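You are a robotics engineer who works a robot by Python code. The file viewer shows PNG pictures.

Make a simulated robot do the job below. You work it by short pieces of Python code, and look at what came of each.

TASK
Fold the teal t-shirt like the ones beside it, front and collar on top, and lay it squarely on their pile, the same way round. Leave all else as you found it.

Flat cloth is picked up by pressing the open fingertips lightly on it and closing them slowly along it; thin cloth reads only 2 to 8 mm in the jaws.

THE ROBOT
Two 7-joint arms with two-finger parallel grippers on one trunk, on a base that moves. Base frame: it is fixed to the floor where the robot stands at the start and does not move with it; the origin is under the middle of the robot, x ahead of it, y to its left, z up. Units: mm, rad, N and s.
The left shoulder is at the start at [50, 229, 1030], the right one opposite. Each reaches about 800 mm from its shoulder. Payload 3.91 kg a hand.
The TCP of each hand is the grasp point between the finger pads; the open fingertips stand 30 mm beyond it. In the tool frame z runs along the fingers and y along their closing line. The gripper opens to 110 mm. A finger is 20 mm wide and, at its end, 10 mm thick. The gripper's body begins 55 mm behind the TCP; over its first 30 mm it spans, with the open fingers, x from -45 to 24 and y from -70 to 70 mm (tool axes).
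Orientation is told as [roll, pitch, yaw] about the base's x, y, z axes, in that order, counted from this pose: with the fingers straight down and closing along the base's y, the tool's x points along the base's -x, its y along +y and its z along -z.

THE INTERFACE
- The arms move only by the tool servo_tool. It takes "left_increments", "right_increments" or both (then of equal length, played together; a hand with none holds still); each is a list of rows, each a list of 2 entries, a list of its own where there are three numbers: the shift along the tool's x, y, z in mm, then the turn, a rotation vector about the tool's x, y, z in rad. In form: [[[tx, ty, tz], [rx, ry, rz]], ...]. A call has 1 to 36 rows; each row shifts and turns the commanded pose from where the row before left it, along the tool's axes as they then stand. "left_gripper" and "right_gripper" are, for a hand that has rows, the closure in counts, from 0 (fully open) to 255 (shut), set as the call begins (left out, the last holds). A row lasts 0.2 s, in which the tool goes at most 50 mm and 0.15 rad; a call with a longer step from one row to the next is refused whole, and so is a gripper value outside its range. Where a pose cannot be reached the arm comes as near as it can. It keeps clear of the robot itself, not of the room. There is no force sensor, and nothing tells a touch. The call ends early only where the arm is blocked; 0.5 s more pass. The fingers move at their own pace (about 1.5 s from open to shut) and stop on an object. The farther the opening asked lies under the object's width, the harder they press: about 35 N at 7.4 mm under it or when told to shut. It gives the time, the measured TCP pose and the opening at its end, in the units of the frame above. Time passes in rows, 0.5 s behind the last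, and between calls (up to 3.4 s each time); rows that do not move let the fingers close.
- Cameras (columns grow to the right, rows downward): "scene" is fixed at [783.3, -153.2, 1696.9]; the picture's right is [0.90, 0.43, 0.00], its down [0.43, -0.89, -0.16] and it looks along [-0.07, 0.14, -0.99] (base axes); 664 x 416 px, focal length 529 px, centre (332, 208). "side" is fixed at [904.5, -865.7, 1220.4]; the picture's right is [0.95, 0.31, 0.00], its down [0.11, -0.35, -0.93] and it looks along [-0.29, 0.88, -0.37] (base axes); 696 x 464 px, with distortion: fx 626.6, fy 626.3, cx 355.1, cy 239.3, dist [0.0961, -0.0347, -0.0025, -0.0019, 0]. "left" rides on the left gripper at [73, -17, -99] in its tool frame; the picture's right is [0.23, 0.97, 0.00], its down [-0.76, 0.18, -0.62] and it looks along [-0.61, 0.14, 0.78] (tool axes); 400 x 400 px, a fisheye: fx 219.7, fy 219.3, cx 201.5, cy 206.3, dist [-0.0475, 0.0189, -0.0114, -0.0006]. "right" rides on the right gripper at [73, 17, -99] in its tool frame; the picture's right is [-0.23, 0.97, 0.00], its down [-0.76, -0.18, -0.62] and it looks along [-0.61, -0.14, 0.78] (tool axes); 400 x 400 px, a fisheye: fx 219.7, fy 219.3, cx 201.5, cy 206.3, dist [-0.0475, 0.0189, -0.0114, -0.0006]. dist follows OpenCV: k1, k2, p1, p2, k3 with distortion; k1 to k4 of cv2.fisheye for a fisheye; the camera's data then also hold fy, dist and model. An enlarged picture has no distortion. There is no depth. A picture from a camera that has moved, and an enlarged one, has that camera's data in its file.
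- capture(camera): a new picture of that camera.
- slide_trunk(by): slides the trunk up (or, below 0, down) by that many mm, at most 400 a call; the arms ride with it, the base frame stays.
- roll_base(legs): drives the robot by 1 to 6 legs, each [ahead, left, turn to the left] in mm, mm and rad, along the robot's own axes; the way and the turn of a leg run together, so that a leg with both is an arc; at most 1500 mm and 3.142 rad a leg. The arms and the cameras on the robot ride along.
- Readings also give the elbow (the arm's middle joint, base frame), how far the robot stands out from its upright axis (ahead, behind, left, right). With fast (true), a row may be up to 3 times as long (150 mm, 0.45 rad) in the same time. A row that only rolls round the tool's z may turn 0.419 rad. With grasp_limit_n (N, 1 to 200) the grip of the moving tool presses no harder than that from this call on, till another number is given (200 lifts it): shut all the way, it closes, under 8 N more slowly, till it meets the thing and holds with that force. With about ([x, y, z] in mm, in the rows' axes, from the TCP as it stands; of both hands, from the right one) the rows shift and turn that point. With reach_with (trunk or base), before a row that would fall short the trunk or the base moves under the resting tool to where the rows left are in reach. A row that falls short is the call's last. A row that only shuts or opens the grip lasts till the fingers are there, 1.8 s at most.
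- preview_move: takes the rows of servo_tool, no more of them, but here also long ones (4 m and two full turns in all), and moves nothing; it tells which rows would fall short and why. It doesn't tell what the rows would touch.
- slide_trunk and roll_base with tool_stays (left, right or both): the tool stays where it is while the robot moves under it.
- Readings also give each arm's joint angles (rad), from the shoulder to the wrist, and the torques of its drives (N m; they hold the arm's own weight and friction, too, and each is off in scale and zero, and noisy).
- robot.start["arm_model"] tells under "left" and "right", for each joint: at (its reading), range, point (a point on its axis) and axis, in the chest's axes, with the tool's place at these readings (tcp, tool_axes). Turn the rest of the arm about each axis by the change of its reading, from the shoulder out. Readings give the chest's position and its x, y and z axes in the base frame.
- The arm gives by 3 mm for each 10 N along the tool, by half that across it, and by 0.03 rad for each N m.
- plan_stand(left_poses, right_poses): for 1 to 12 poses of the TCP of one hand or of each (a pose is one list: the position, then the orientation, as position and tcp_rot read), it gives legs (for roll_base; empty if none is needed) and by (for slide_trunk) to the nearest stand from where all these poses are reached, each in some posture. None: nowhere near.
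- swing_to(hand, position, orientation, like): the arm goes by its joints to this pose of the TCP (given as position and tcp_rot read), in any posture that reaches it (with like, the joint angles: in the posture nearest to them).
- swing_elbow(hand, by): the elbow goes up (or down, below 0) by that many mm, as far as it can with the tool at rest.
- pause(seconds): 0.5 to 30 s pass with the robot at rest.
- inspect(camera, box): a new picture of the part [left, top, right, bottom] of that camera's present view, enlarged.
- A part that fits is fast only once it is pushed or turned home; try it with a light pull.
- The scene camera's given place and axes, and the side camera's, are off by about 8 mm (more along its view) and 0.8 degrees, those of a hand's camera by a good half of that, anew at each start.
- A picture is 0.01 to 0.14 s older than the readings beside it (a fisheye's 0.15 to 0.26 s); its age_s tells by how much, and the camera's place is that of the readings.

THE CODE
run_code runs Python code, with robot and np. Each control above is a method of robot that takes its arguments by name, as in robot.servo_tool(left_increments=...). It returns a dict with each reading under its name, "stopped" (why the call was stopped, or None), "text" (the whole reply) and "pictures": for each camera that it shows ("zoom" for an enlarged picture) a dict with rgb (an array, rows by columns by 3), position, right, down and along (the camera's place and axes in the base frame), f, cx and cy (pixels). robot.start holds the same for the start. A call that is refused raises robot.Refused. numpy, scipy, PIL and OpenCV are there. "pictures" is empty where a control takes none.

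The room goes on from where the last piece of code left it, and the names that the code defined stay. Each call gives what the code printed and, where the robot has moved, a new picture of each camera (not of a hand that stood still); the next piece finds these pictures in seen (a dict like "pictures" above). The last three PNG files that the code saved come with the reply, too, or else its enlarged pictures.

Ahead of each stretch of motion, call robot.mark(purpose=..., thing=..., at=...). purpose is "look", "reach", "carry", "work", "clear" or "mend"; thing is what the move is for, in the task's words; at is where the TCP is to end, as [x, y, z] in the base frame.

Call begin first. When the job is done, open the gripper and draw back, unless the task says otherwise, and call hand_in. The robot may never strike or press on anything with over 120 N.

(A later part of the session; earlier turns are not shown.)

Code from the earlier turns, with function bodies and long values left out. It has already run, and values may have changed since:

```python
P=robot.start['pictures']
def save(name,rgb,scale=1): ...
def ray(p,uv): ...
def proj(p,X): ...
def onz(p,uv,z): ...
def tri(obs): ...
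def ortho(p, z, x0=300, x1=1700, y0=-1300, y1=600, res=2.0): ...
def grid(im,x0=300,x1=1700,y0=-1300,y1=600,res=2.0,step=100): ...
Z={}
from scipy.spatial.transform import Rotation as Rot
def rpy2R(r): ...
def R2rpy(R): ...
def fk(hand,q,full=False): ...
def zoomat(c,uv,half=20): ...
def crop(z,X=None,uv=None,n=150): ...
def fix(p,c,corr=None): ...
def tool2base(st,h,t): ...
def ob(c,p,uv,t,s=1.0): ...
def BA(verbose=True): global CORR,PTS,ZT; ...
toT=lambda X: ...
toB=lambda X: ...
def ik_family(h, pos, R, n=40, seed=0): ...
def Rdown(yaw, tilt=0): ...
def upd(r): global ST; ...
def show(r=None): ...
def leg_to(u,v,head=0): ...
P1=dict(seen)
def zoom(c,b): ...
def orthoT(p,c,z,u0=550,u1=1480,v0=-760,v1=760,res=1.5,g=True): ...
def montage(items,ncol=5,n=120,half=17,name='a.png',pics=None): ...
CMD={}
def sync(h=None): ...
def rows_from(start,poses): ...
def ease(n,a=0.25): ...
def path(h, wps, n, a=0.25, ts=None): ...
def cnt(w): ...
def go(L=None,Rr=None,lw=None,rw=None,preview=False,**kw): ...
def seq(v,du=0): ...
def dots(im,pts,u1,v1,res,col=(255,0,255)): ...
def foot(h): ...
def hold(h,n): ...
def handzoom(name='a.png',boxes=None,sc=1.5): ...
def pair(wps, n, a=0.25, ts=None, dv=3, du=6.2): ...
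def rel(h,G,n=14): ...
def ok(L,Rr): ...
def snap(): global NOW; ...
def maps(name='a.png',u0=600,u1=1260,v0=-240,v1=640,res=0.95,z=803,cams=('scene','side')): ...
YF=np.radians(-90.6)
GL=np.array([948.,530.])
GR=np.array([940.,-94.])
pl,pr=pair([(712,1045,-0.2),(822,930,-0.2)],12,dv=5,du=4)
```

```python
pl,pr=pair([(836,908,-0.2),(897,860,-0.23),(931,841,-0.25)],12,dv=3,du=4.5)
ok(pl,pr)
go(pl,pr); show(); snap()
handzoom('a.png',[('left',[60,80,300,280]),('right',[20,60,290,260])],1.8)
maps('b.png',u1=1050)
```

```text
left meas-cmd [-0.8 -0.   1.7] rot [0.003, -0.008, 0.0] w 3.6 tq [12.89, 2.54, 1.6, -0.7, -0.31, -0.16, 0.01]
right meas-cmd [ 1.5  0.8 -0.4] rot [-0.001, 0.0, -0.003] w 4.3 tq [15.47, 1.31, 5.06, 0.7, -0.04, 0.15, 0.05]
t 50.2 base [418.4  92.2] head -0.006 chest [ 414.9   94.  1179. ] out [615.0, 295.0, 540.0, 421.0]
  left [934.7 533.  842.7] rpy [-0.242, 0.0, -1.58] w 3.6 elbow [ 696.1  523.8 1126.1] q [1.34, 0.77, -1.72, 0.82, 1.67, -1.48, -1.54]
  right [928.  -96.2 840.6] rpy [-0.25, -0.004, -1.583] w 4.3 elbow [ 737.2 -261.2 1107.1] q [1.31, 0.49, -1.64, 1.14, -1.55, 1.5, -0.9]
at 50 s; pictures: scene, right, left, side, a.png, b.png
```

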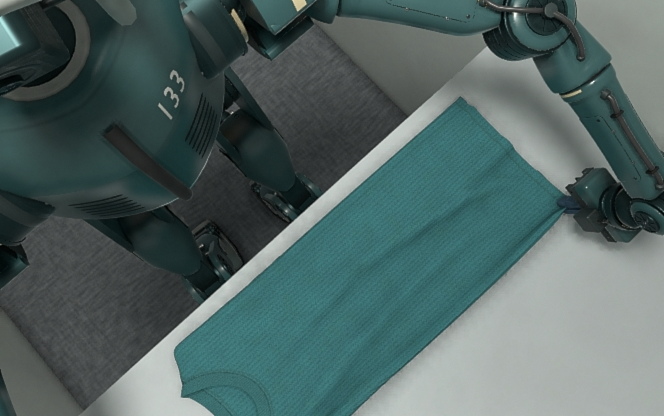

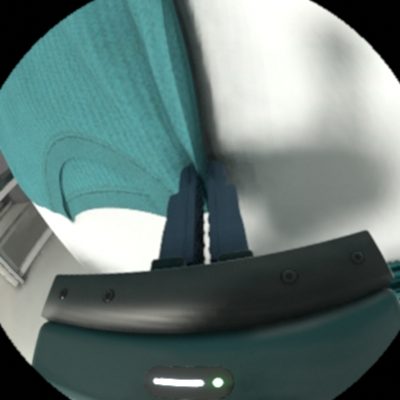

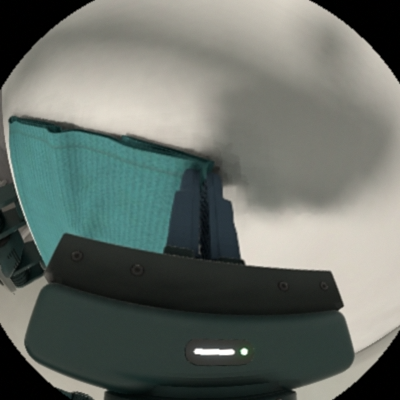

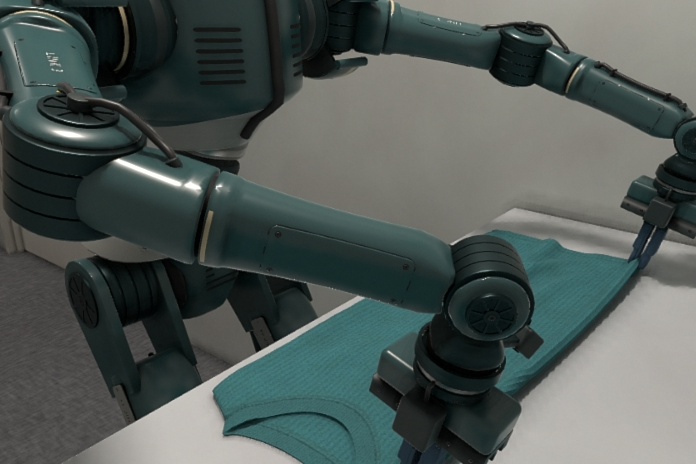

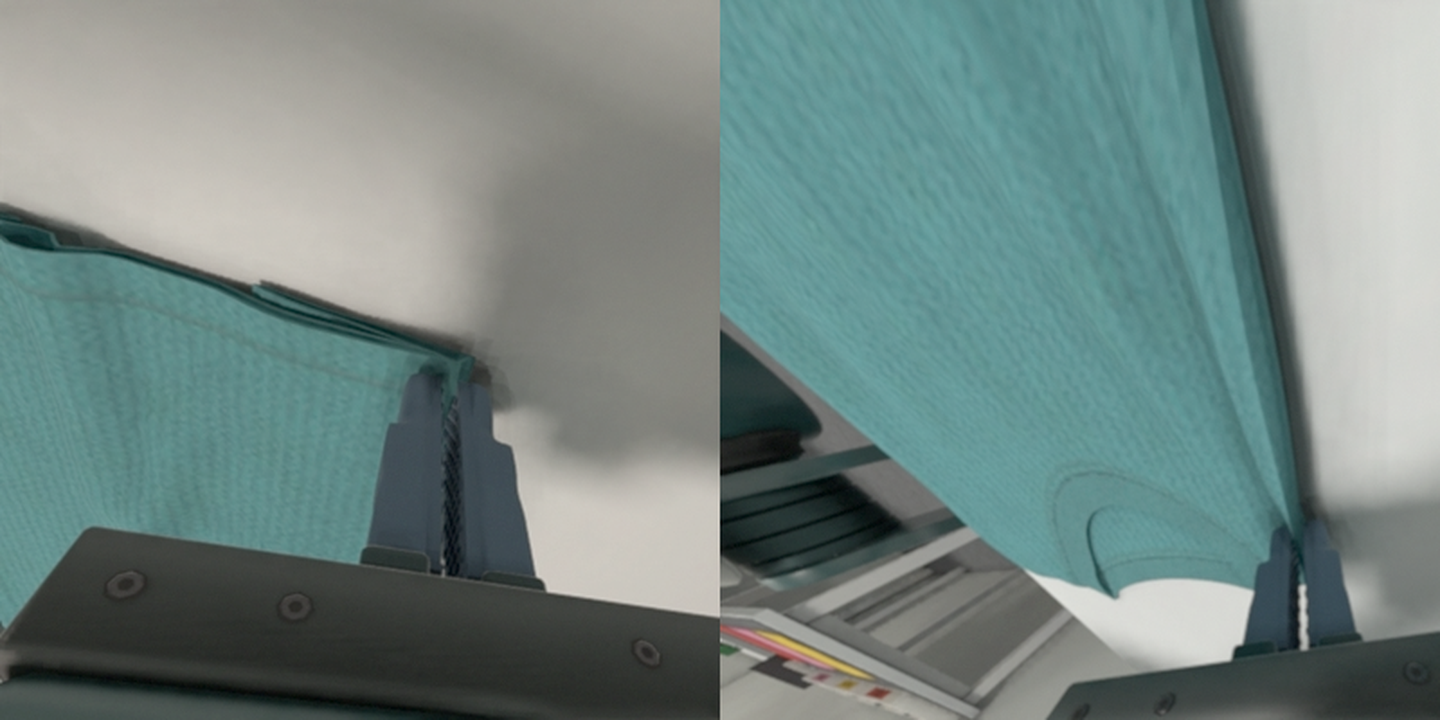

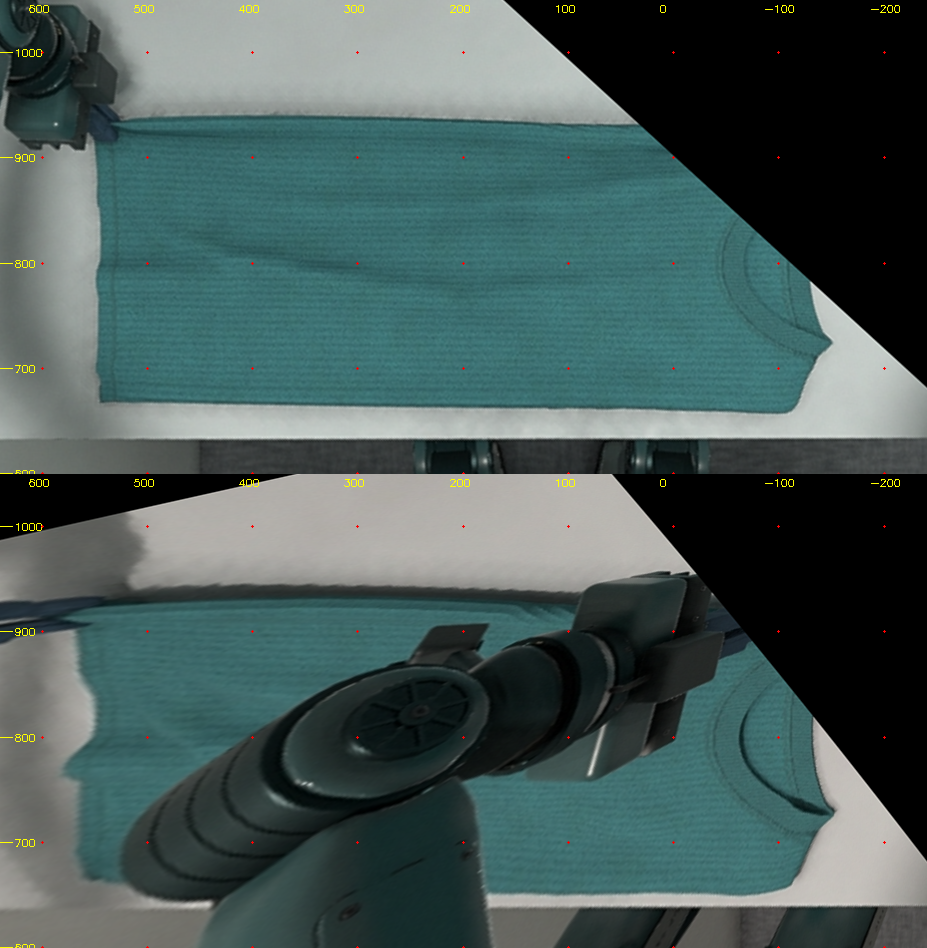

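```python
sc=fix(P['scene'],'scene'); sd=fix(P1['side'],'side')
print('walls',toT(onz(sc,[(83,408),(0,305),(408,114),(296,2)],0)))
def onv(p,uv,v):
    d=toT(ray(p,uv)[0]); o=toT(p['position']); return o+d*(v-o[1])/d[1]
for n,uv,v in [('pelvis front',(239,250),94),('pelvis low',(232,290),94),('plate',(272,207),204),('Lhip',(282,228),204),('Lthigh',(301,285),204),('Lthigh2',(313,310),204),('chest',(280,95),94),('chest low',(247,138),94),('Rthigh',(190,355),20),('Rhip',(165,270),20)]:
    print(n,onv(sd,uv,v)-[415,0,0])
sc1=fix(P1['scene'],'scene')
print('chest bar',tri([(sc1,(188,194)),(sd,(270,100))]), toT(tri([(sc1,(188,194)),(sd,(270,100))])[0]))
pv=robot.preview_move(left_increments=[[[0,0,-10],[0,0,0]]]); print({k:v for k,v in pv.items() if k!='pictures'})
save('a.png',np.clip(255*(P1['side']['rgb']/255.)**0.6,0,255),2)
z=zoom('right',[330,180,400,330]); save('b.png',np.clip(255*(z['rgb']/255.)**0.7,0,255),2.5)
save('c.png',np.clip(255*(Z[4]['rgb'][40:260,:200]/255.)**0.5,0,255),5)
```

```text
walls [[ 495.2 -657.7    0. ]
 [  69.2 -660.5    0. ]
 [ 492.7  732.     0. ]
 [ -68.1  730.     0. ]]
pelvis front [ 61.2  94.  859.7]
pelvis low [ 37.7  94.  785.4]
plate [ 20.1 204.  890.5]
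Lhip [ 41.4 204.  858.5]
Lthigh [ 80.9 204.  766. ]
Lthigh2 [107.  204.  727.7]
chest [ 162.9   94.  1099.3]
chest low [  95.3   94.  1034.8]
Rthigh [ 17.8  20.  695.8]
Rhip [-22.7  20.  828.7]
chest bar (array([ 563.6, -122.3, 1090.7]), [np.float64(5.983175272666216), np.float64(5.983175272666104)]) [ 569.3   92.4 1090.7]
{'stopped': None, 'text': 'every row is in reach', 'every row is in reach': ''}
at 50 s; pictures: scene, side, a.png, b.png, c.png
```

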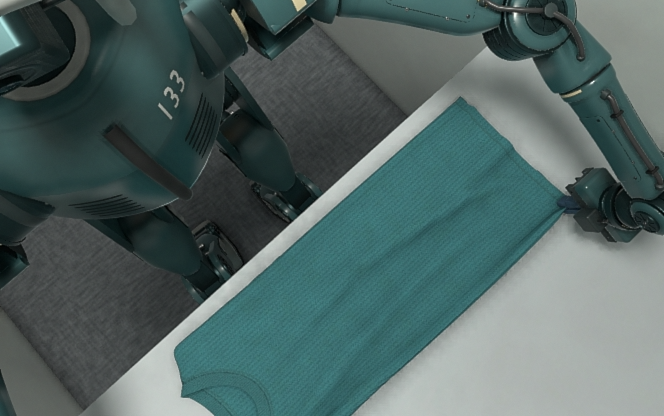

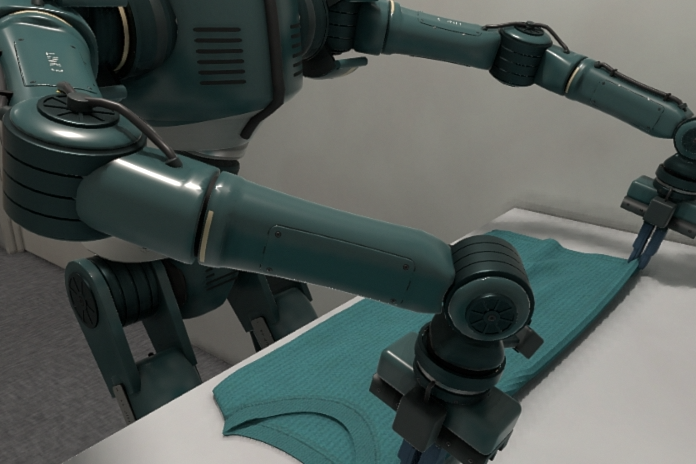

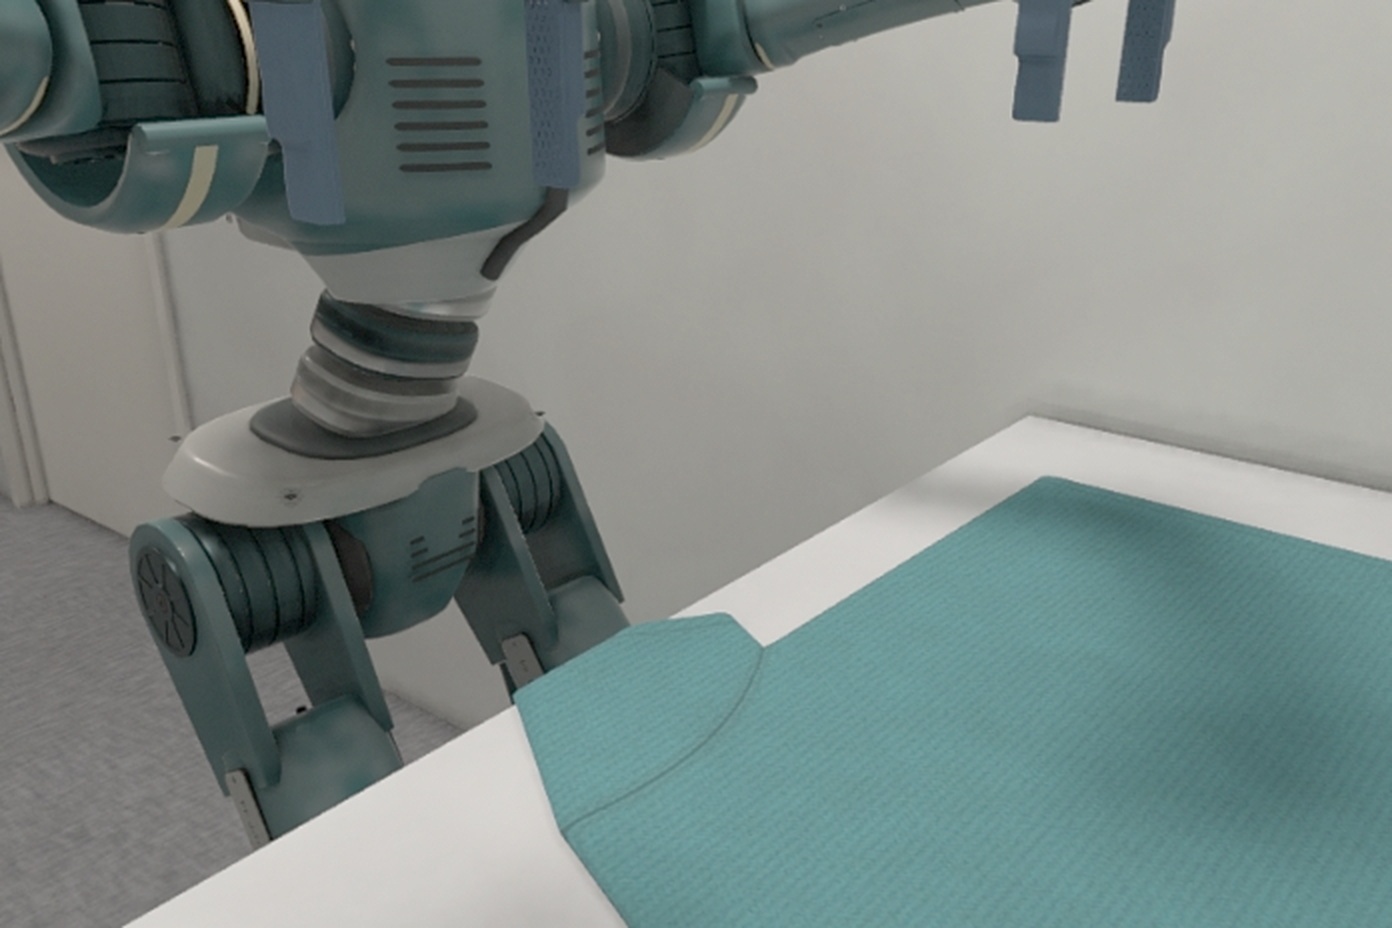

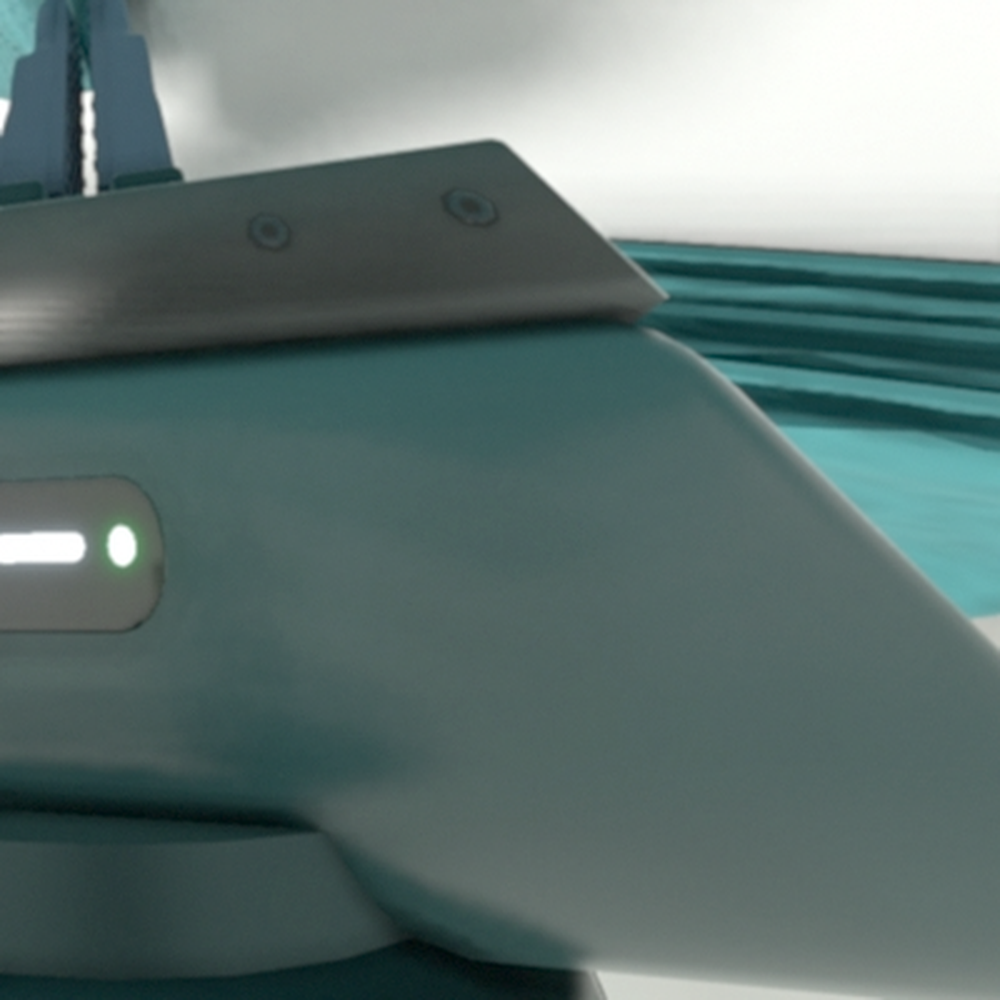

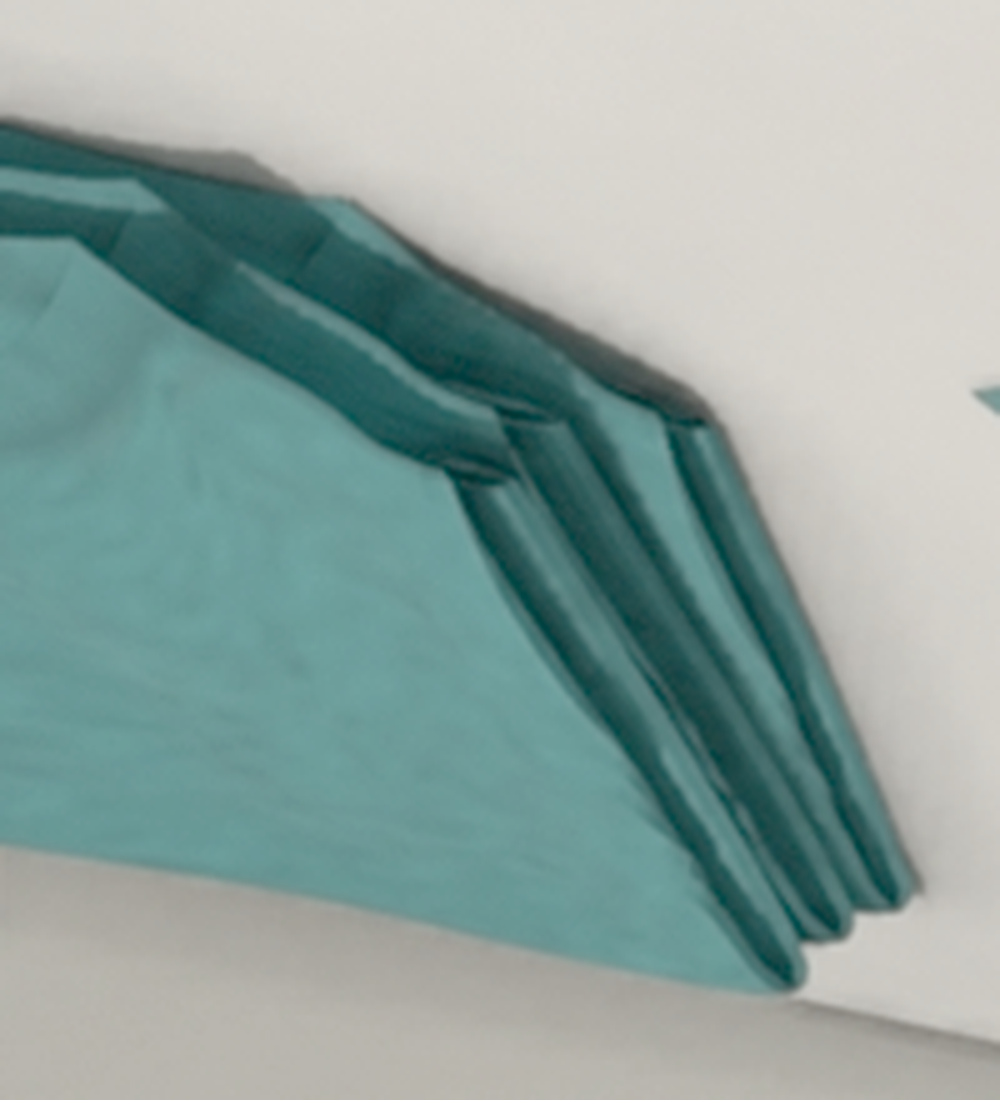

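```python
def arm(h,base,tip,t,yawp=0.05):
    ub,vb,ps,zc=base; s=1 if h=='left' else -1
    S=np.array([ub+50*np.cos(ps)-s*229*np.sin(ps),vb+50*np.sin(ps)+s*229*np.cos(ps),zc])
    f=np.array([np.sin(t)*np.cos(yawp),np.sin(t)*np.sin(yawp),-np.cos(t)]); W=np.asarray(tip)-220*f
    D=W-S; d=np.linalg.norm(D); a=D/d
    if d>610: return d,np.full(3,np.nan),np.nan
    x=(310.7**2-300.7**2+d*d)/(2*d); r=np.sqrt(310.7**2-x*x)
    o=np.cross([0,0,1],a); o*=s/np.linalg.norm(o); E=S+a*x+o*r
    return d,E,np.degrees(np.arccos((W-E)@f/300.7))
def tips(u,z,half=104):
    c=np.array([u,-362+(u-895)*0.035,z]); e=np.array([-0.05,1,0])*half
    return c+e,c-e
def chk(base,u,z,t):
    l,r=tips(u,z); a=arm('left',base,l,np.radians(t)); b=arm('right',base,r,np.radians(t))
    return 'u%d z%d t%d | L d%.0f w%.0f | R d%.0f w%.0f Ev%.0f'%(u,z,t,a[0],a[2],b[0],b[2],b[1][1])
for vb,ps,u0,u1,zc in [(-150,-10,380,490,1179),(-130,-11,400,500,1179),(-130,-11,410,500,1100),(-110,-12,420,505,1100)]:
    print(vb,ps,u0,u1,zc)
    B0=(u0,vb,np.radians(ps),zc); B1=(u1,vb,np.radians(ps),zc)
    for B,u,z,t in [(B0,885,1225,5),(B0,885,1195,5),(B0,950,1125,15),(B0,1020,1040,25),(B1,1020+u1-u0,1040,25),(B1,1160,940,32),(B1,1230,876,40)]: print('   ',chk(B,u,z,t))
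```

```text
-150 -10 380 490 1179
    u885 z1225 t5 | L d575 w113 | R d556 w111 Ev-552
    u885 z1195 t5 | L d561 w111 | R d542 w108 Ev-566
    u950 z1125 t15 | L d554 w99 | R d539 w91 Ev-569
    u1020 z1040 t25 | L d561 w84 | R d552 w71 Ev-556
    u1130 z1040 t25 | L d559 w84 | R d552 w72 Ev-554
    u1160 z940 t32 | L d563 w71 | R d557 w54 Ev-549
    u1230 z876 t40 | L d613 wnan | R d614 wnan Evnan
-130 -11 400 500 1179
    u885 z1225 t5 | L d570 w114 | R d546 w111 Ev-551
    u885 z1195 t5 | L d556 w111 | R d532 w108 Ev-564
    u950 z1125 t15 | L d547 w100 | R d528 w91 Ev-568
    u1020 z1040 t25 | L d553 w86 | R d540 w71 Ev-557
    u1120 z1040 t25 | L d551 w86 | R d539 w72 Ev-556
    u1160 z940 t32 | L d563 w72 | R d555 w54 Ev-541
    u1230 z876 t40 | L d611 wnan | R d611 wnan Evnan
-130 -11 410 500 1100
    u885 z1225 t5 | L d604 w121 | R d580 w119 Ev-511
    u885 z1195 t5 | L d588 w119 | R d563 w116 Ev-533
    u950 z1125 t15 | L d569 w107 | R d548 w98 Ev-549
    u1020 z1040 t25 | L d560 w93 | R d545 w79 Ev-552
    u1110 z1040 t25 | L d558 w93 | R d544 w79 Ev-551
    u1160 z940 t32 | L d561 w79 | R d553 w61 Ev-543
    u1230 z876 t40 | L d599 w61 | R d599 w45 Ev-474
-110 -12 420 505 1100
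    u885 z1225 t5 | L d607 w121 | R d580 w119 Ev-501
    u885 z1195 t5 | L d591 w119 | R d562 w116 Ev-523
    u950 z1125 t15 | L d571 w107 | R d547 w98 Ev-539
    u1020 z1040 t25 | L d561 w93 | R d544 w79 Ev-543
    u1105 z1040 t25 | L d559 w93 | R d543 w79 Ev-542
    u1160 z940 t32 | L d566 w79 | R d556 w61 Ev-529
    u1230 z876 t40 | L d602 w61 | R d602 w45 Ev-457
at 50 s; pictures: none, as the robot has not moved
```

```python
Y3=np.radians(-0.9)
HL=np.array([698.,215.6]); HR=np.array([908.,212.4])
def rel2(h,G,mid,n=20):
    p,R=CMD[h]
    return path(h,[(p+[2,0,30],Rdown(YF,-0.18)),(mid,Rdown((YF+Y3)/2,-0.03)),((*(G+(mid[:2]-G)*0.2),893),Rdown(Y3*0.95+YF*0.05)),((*G,858),Rdown(Y3))],n,a=0.2,ts=[0,0.12,0.5,0.85,1])
pl=rel2('left',HL,np.array([830,400,915.])); pr=rel2('right',HR,np.array([925,40,915.]))
go(pl,pr,preview=True)
def pairpose(c,ang,z,t=0,half=105):
    # c: middle of the two TCPs; ang: direction from left to right hand
    e=np.array([np.cos(ang),np.sin(ang)])*half
    R=Rot.from_euler('z',ang+np.pi/2).as_matrix()@Rdown(-np.pi/2,t)
    return (np.r_[np.array(c)-e,z],R),(np.r_[np.array(c)+e,z],R)
c0=(HL+HR)/2
W=[pairpose(c0,Y3,858),pairpose(c0,Y3,830),pairpose(c0,Y3,1000),pairpose(c0,Y3,1120),pairpose(c0+[35,-50],np.radians(-20),1200,0.02),pairpose(c0+[90,-150],np.radians(-50),1245,0.06),pairpose((945,-35),np.radians(-77),1255,0.09)]
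go([w[0] for w in W],[w[1] for w in W],preview=True)
```

```text
left_increments 20 max step 37.4 0.131
right_increments 20 max step 30.2 0.131
every row is in reach
left_increments 7 max step 396.7 1.581
right_increments 7 max step 310.4 1.581
every row is in reach
at 50 s; pictures: scene, side
```

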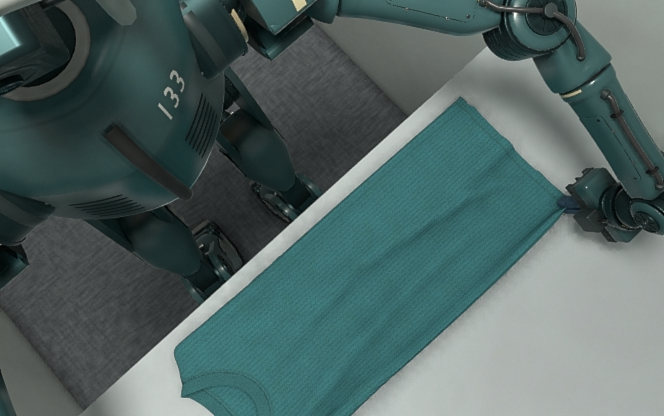

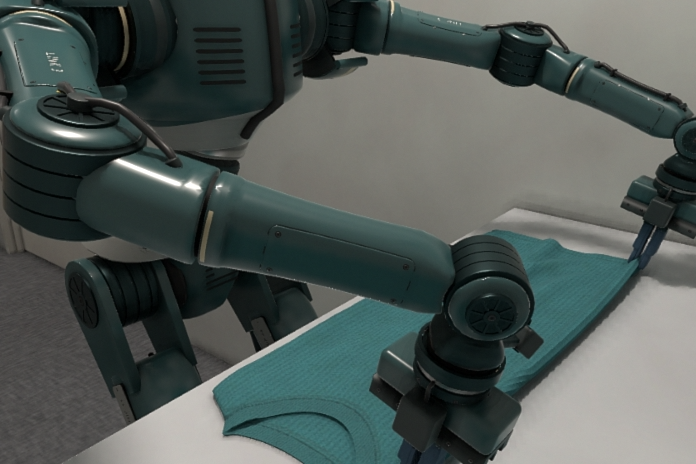

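```python
robot.mark(purpose='clear',thing='teal t-shirt, let go of the far fold',at=toB(CMD['left'][0]).tolist())
go(hold('left',1),hold('right',1),lw=34,rw=34)
robot.mark(purpose='reach',thing='teal t-shirt, both edges at half length',at=toB([*HL,833]).tolist())
go(pl,pr,lw=64,rw=64); show(); snap()
maps('a.png',u1=1050)
save('b.png',np.hstack([dots(orthoT(NOW['left'],'left',808,600,1020,60,370,0.6),foot('left'),1020,370,0.6),dots(orthoT(NOW['right'],'right',808,600,1020,60,370,0.6),foot('right'),1020,370,0.6)]))
```

```text
left meas-cmd [-1.7  0.7  1.3] rot [-0.005, -0.004, -0.001] w 33.4 tq [12.59, 0.71, 2.12, -0.65, -0.02, -0.29, 0.01]
right meas-cmd [ 1.2  0.5 -0.2] rot [-0.004, 0.002, -0.003] w 34.5 tq [14.94, 0.18, 5.86, 0.97, 0.18, 0.12, -0.05]
left meas-cmd [-0.3 -0.  -0.7] rot [0.003, -0.007, 0.0] w 63.5 tq [7.95, 0.18, 2.34, 2.32, 0.04, 0.12, -0.06]
right meas-cmd [1.  1.  0.5] rot [-0.004, 0.002, -0.001] w 63.4 tq [13.95, -1.57, 4.29, 0.24, -0.04, -0.15, -0.04]
t 55.5 base [418.4  92.2] head -0.006 chest [ 413.8   95.3 1179.2] out [540.0, 295.0, 480.0, 295.0]
  left [697.7 215.6 857.3] rpy [0.003, -0.007, -0.015] w 63.5 elbow [ 705.4  511.8 1108.9] q [1.3, 0.71, -1.83, 2.3, 1.12, -1.4, 1.65]
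  right [909.  213.4 858.5] rpy [-0.004, 0.002, -0.016] w 63.4 elbow [ 749.4  -32.2 1109.9] q [1.34, -0.26, -1.7, 0.78, -1.68, 1.38, -2.05]
at 55 s; pictures: scene, right, left, side, a.png, b.png
```

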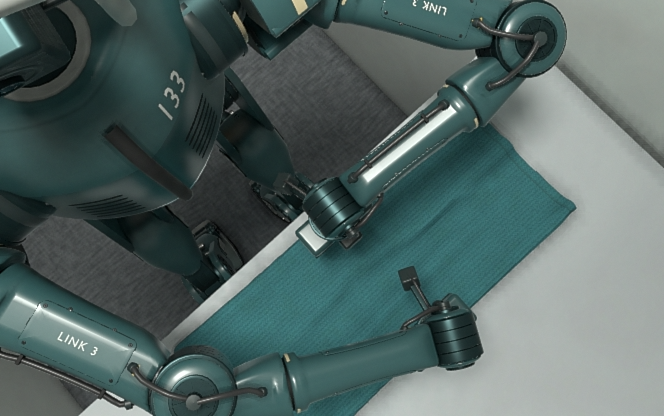

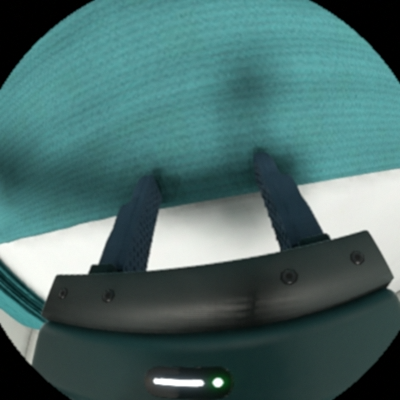

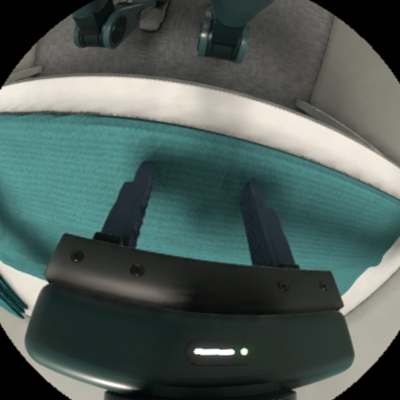

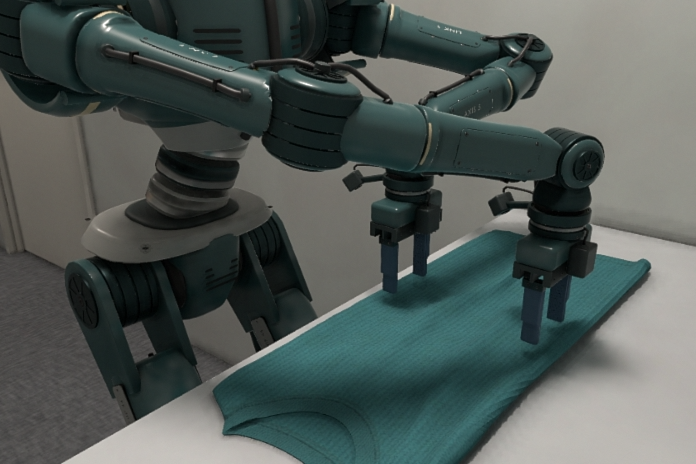

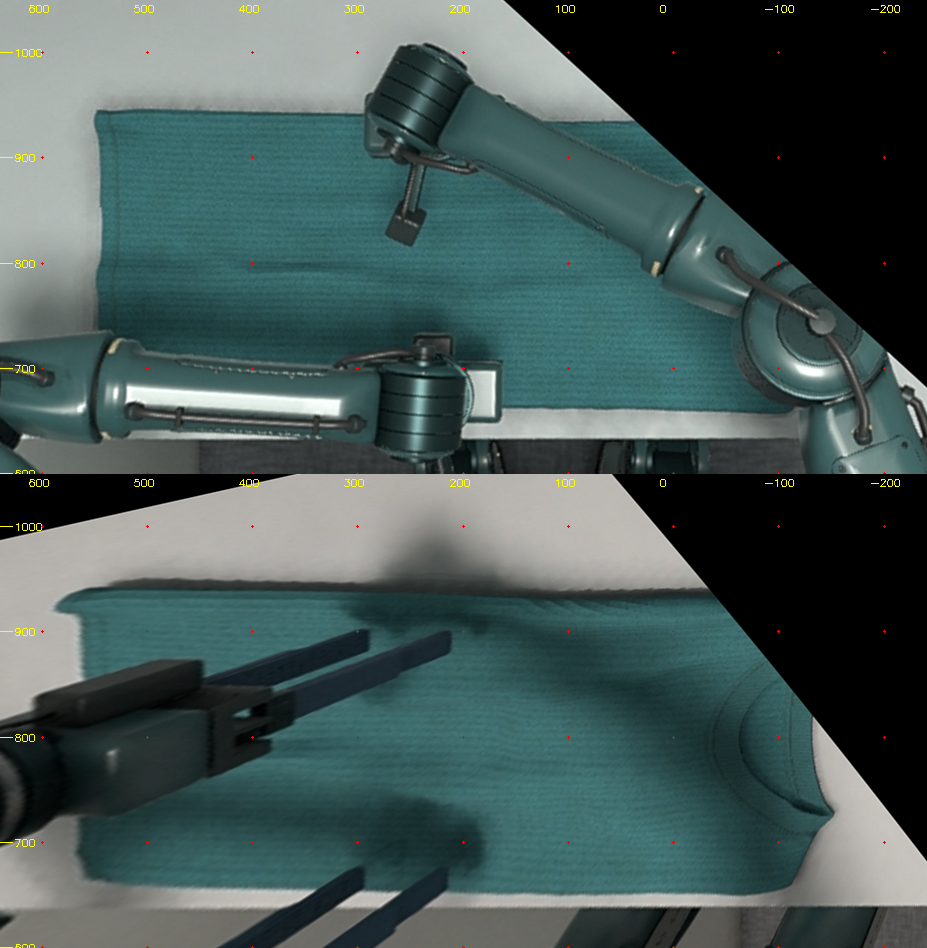

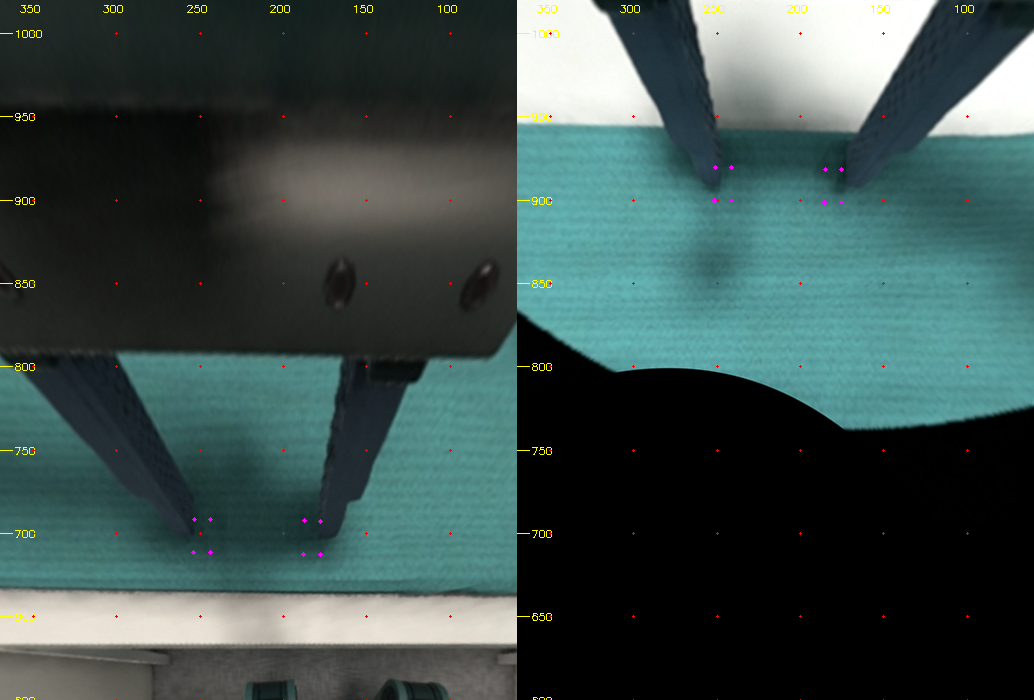

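```python
HL=np.array([698.,217.]); HR=np.array([905.,213.]); 
pl=path('left',[((*HL,840),Rdown(Y3)),((*HL,830.5),Rdown(Y3))],5,a=0.4)
pr=path('right',[((*HR,840),Rdown(Y3)),((*HR,829.5),Rdown(Y3))],5,a=0.4)
go(pl,pr); show()
```

```text
left meas-cmd [-1.8 -0.2  4. ] rot [0.005, -0.01, -0.001] w 63.5 tq [6.03, -1.51, 0.64, 0.92, 0.03, 0.61, 0.01]
right meas-cmd [1.1 1.3 5.3] rot [-0.003, -0.003, -0.005] w 63.4 tq [10.07, -1.18, 2.35, 1.13, 0.17, 0.01, 0.05]
t 56.9 base [418.3  92.3] head -0.006 chest [ 413.    95.  1179.5] out [537.0, 295.0, 480.0, 295.0]
  left [696.2 216.8 834.5] rpy [0.005, -0.01, -0.016] w 63.5 elbow [ 699.4  510.9 1097.1] q [1.25, 0.7, -1.86, 2.26, 1.05, -1.36, 1.63]
  right [906.1 214.3 834.8] rpy [-0.003, -0.003, -0.02] w 63.4 elbow [ 745.6  -29.6 1097.4] q [1.3, -0.28, -1.72, 0.73, -1.7, 1.33, -2.07]
at 57 s; pictures: scene, right, left, side
```

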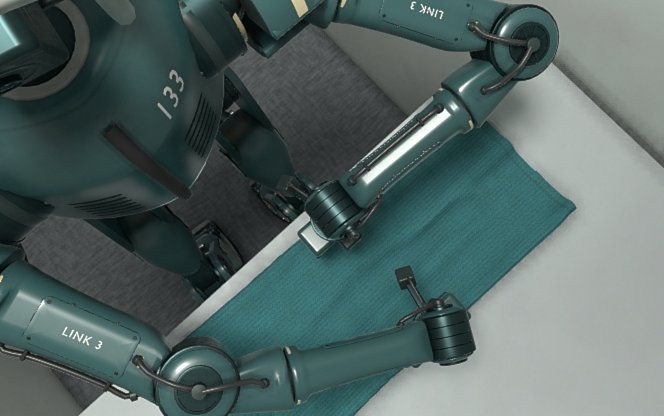

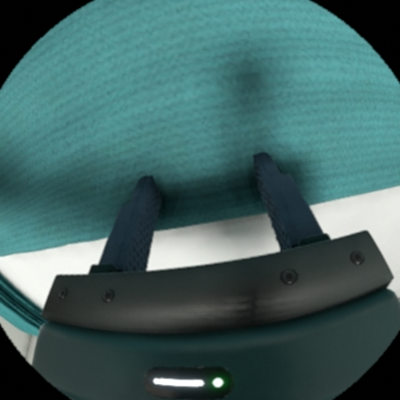

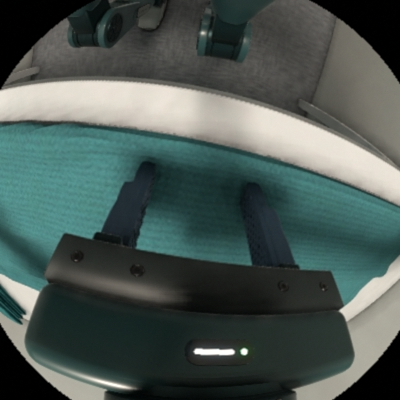

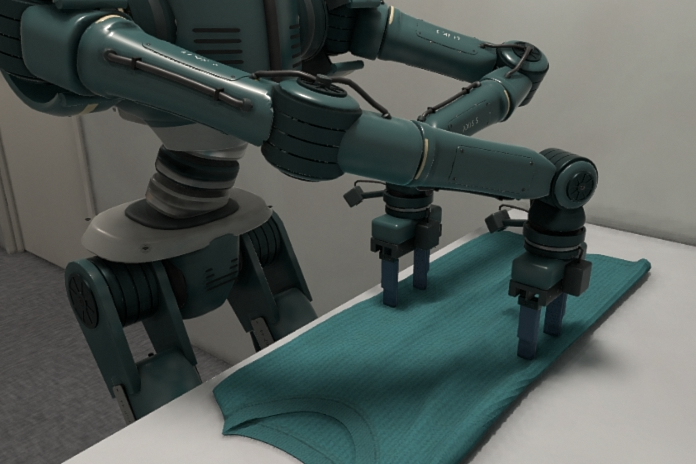

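```python
robot.mark(purpose='work',thing='teal t-shirt, pinch the half fold line',at=toB([*HL,833]).tolist())
go(hold('left',2),hold('right',2),lw=0,rw=0,grasp_limit_n=7); show()
handzoom('a.png',[('left',[160,110,250,200]),('right',[160,140,250,230])],1.8)
save('b.png',np.clip(255*(zoom('side',[480,290,620,400])['rgb']/255.)**0.6,0,255),1.6)
```

```text
left meas-cmd [-1.3  0.1  2.5] rot [-0.001, -0.009, 0.003] w 9.1 tq [6.41, -0.15, 0.2, 1.38, 0.28, -0.22, -0.04]
right meas-cmd [0.9 1.7 5.3] rot [0.004, -0.007, 0.002] w 9.8 tq [10.21, -1.75, 2.31, 0.46, 0.03, -0.22, 0.04]
t 61.9 base [418.4  92.2] head -0.006 chest [ 413.    94.6 1179.2] out [537.0, 295.0, 480.0, 295.0]
  left [696.7 217.1 833. ] rpy [-0.001, -0.009, -0.012] w 9.1 elbow [ 699.   508.9 1094. ] q [1.25, 0.71, -1.85, 2.26, 1.05, -1.36, 1.63]
  right [905.9 214.7 834.8] rpy [0.004, -0.007, -0.013] w 9.8 elbow [ 744.4  -31.  1098.2] q [1.3, -0.28, -1.72, 0.74, -1.7, 1.33, -2.07]
at 62 s; pictures: scene, right, left, side, a.png, b.png
```

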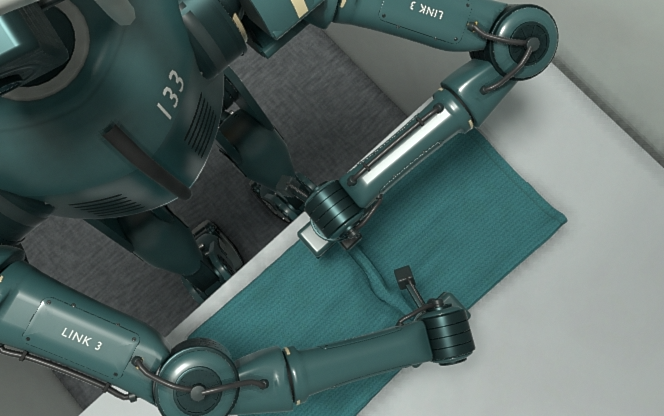

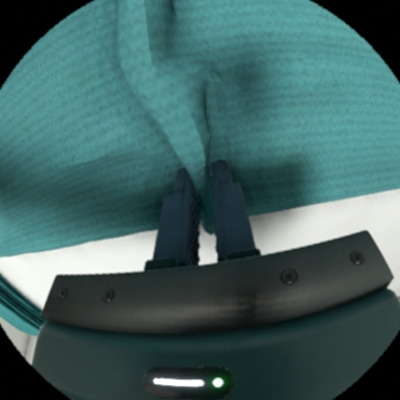

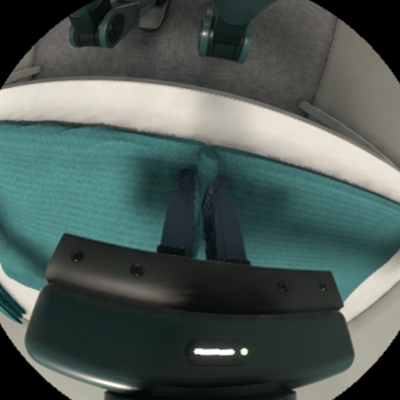

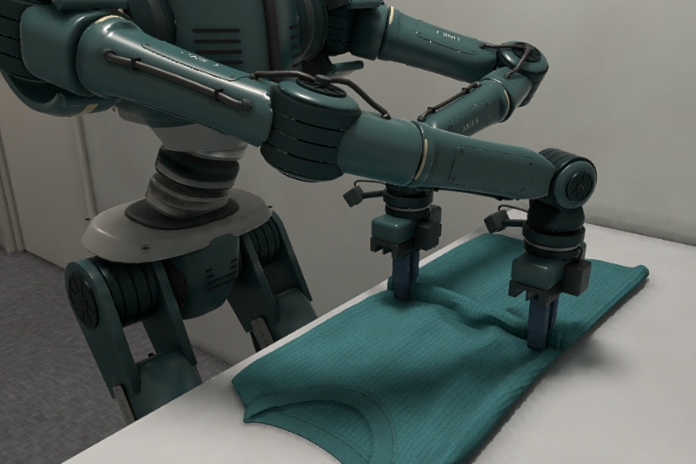

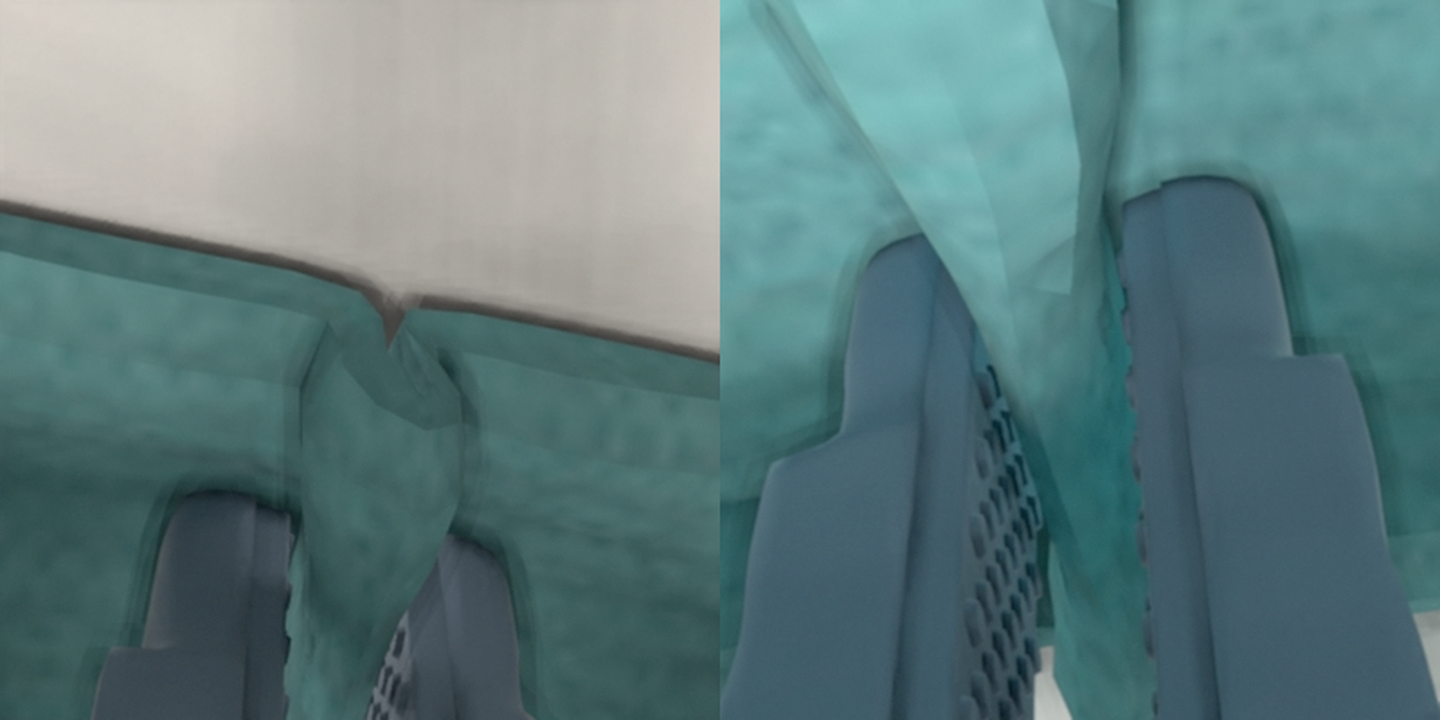

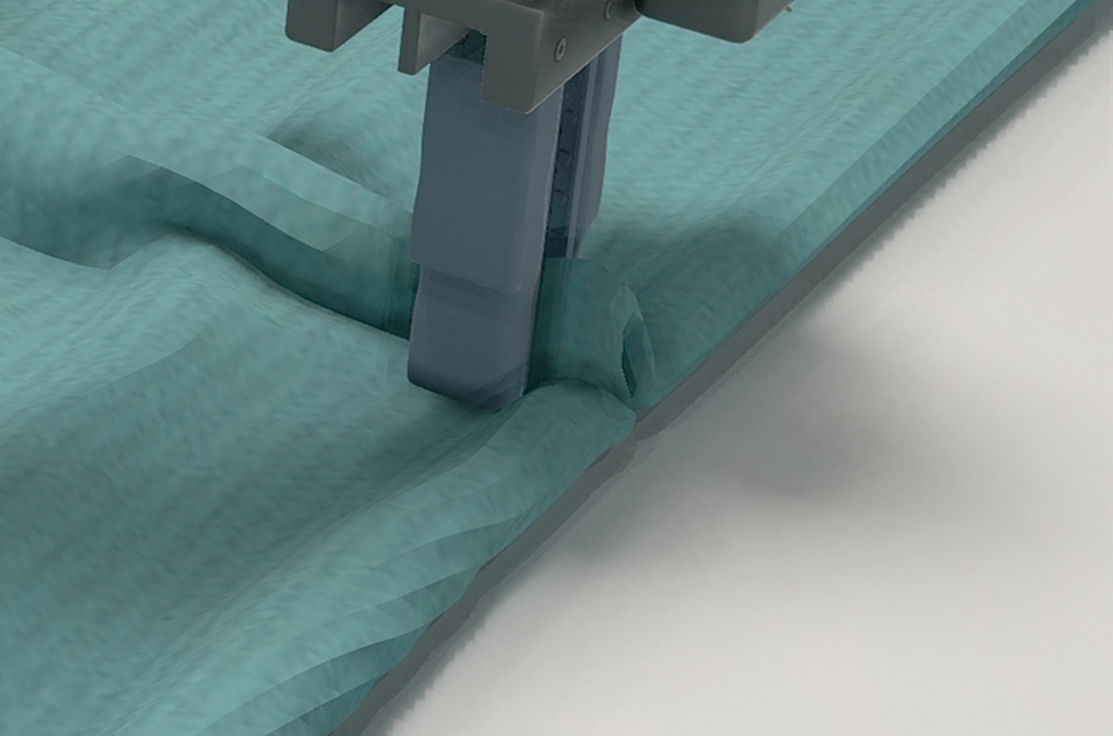

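```python
c0=(HL+HR)/2; A0=np.arctan2(*(HR-HL)[[1,0]]); HALF=np.linalg.norm(HR-HL)/2+2
def pp(W,n,a=0.25,ts=None): return path('left',[w[0] for w in W],n,a,ts),path('right',[w[1] for w in W],n,a,ts)
pl,pr=pp([pairpose(c0,A0,870,0,HALF),pairpose(c0,A0,1040,0,HALF)],14)
pl=hold('left',1)+pl; pr=hold('right',1)+pr
ok(pl,pr)
robot.mark(purpose='work',thing='teal t-shirt, fold in half by lifting its middle',at=toB([*HL,1120]).tolist())
go(pl,pr,lw=0,rw=0,grasp_limit_n=28); show()
save('b.png',np.clip(255*(zoom('side',[300,130,660,440])['rgb']/255.)**0.6,0,255),1.8)
```

```text
left meas-cmd [0.4 0.9 0.7] rot [0.001, -0.006, 0.005] w 7.2 tq [9.03, -1.55, 2.96, -1.23, 0.11, 0.0, 0.04]
right meas-cmd [ 0.7 -0.2 -1.7] rot [-0.001, -0.002, -0.0] w 7.4 tq [15.41, 1.17, 5.42, -0.15, 0.06, -0.01, 0.03]
t 65.3 base [418.4  92.2] head -0.006 chest [ 413.4   94.1 1179. ] out [538.0, 295.0, 484.0, 295.0]
  left [ 696.4  218.  1040.7] rpy [0.001, -0.006, -0.014] w 7.2 elbow [ 704.1  517.8 1207.3] q [1.68, 0.74, -1.46, 2.4, 1.76, -1.64, 1.66]
  right [ 907.7  212.8 1038.3] rpy [-0.001, -0.002, -0.019] w 7.4 elbow [ 764.2  -46.6 1204.8] q [1.66, -0.22, -1.52, 0.91, -1.53, 1.65, -1.99]
at 66 s; pictures: scene, right, left, side, b.png
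```

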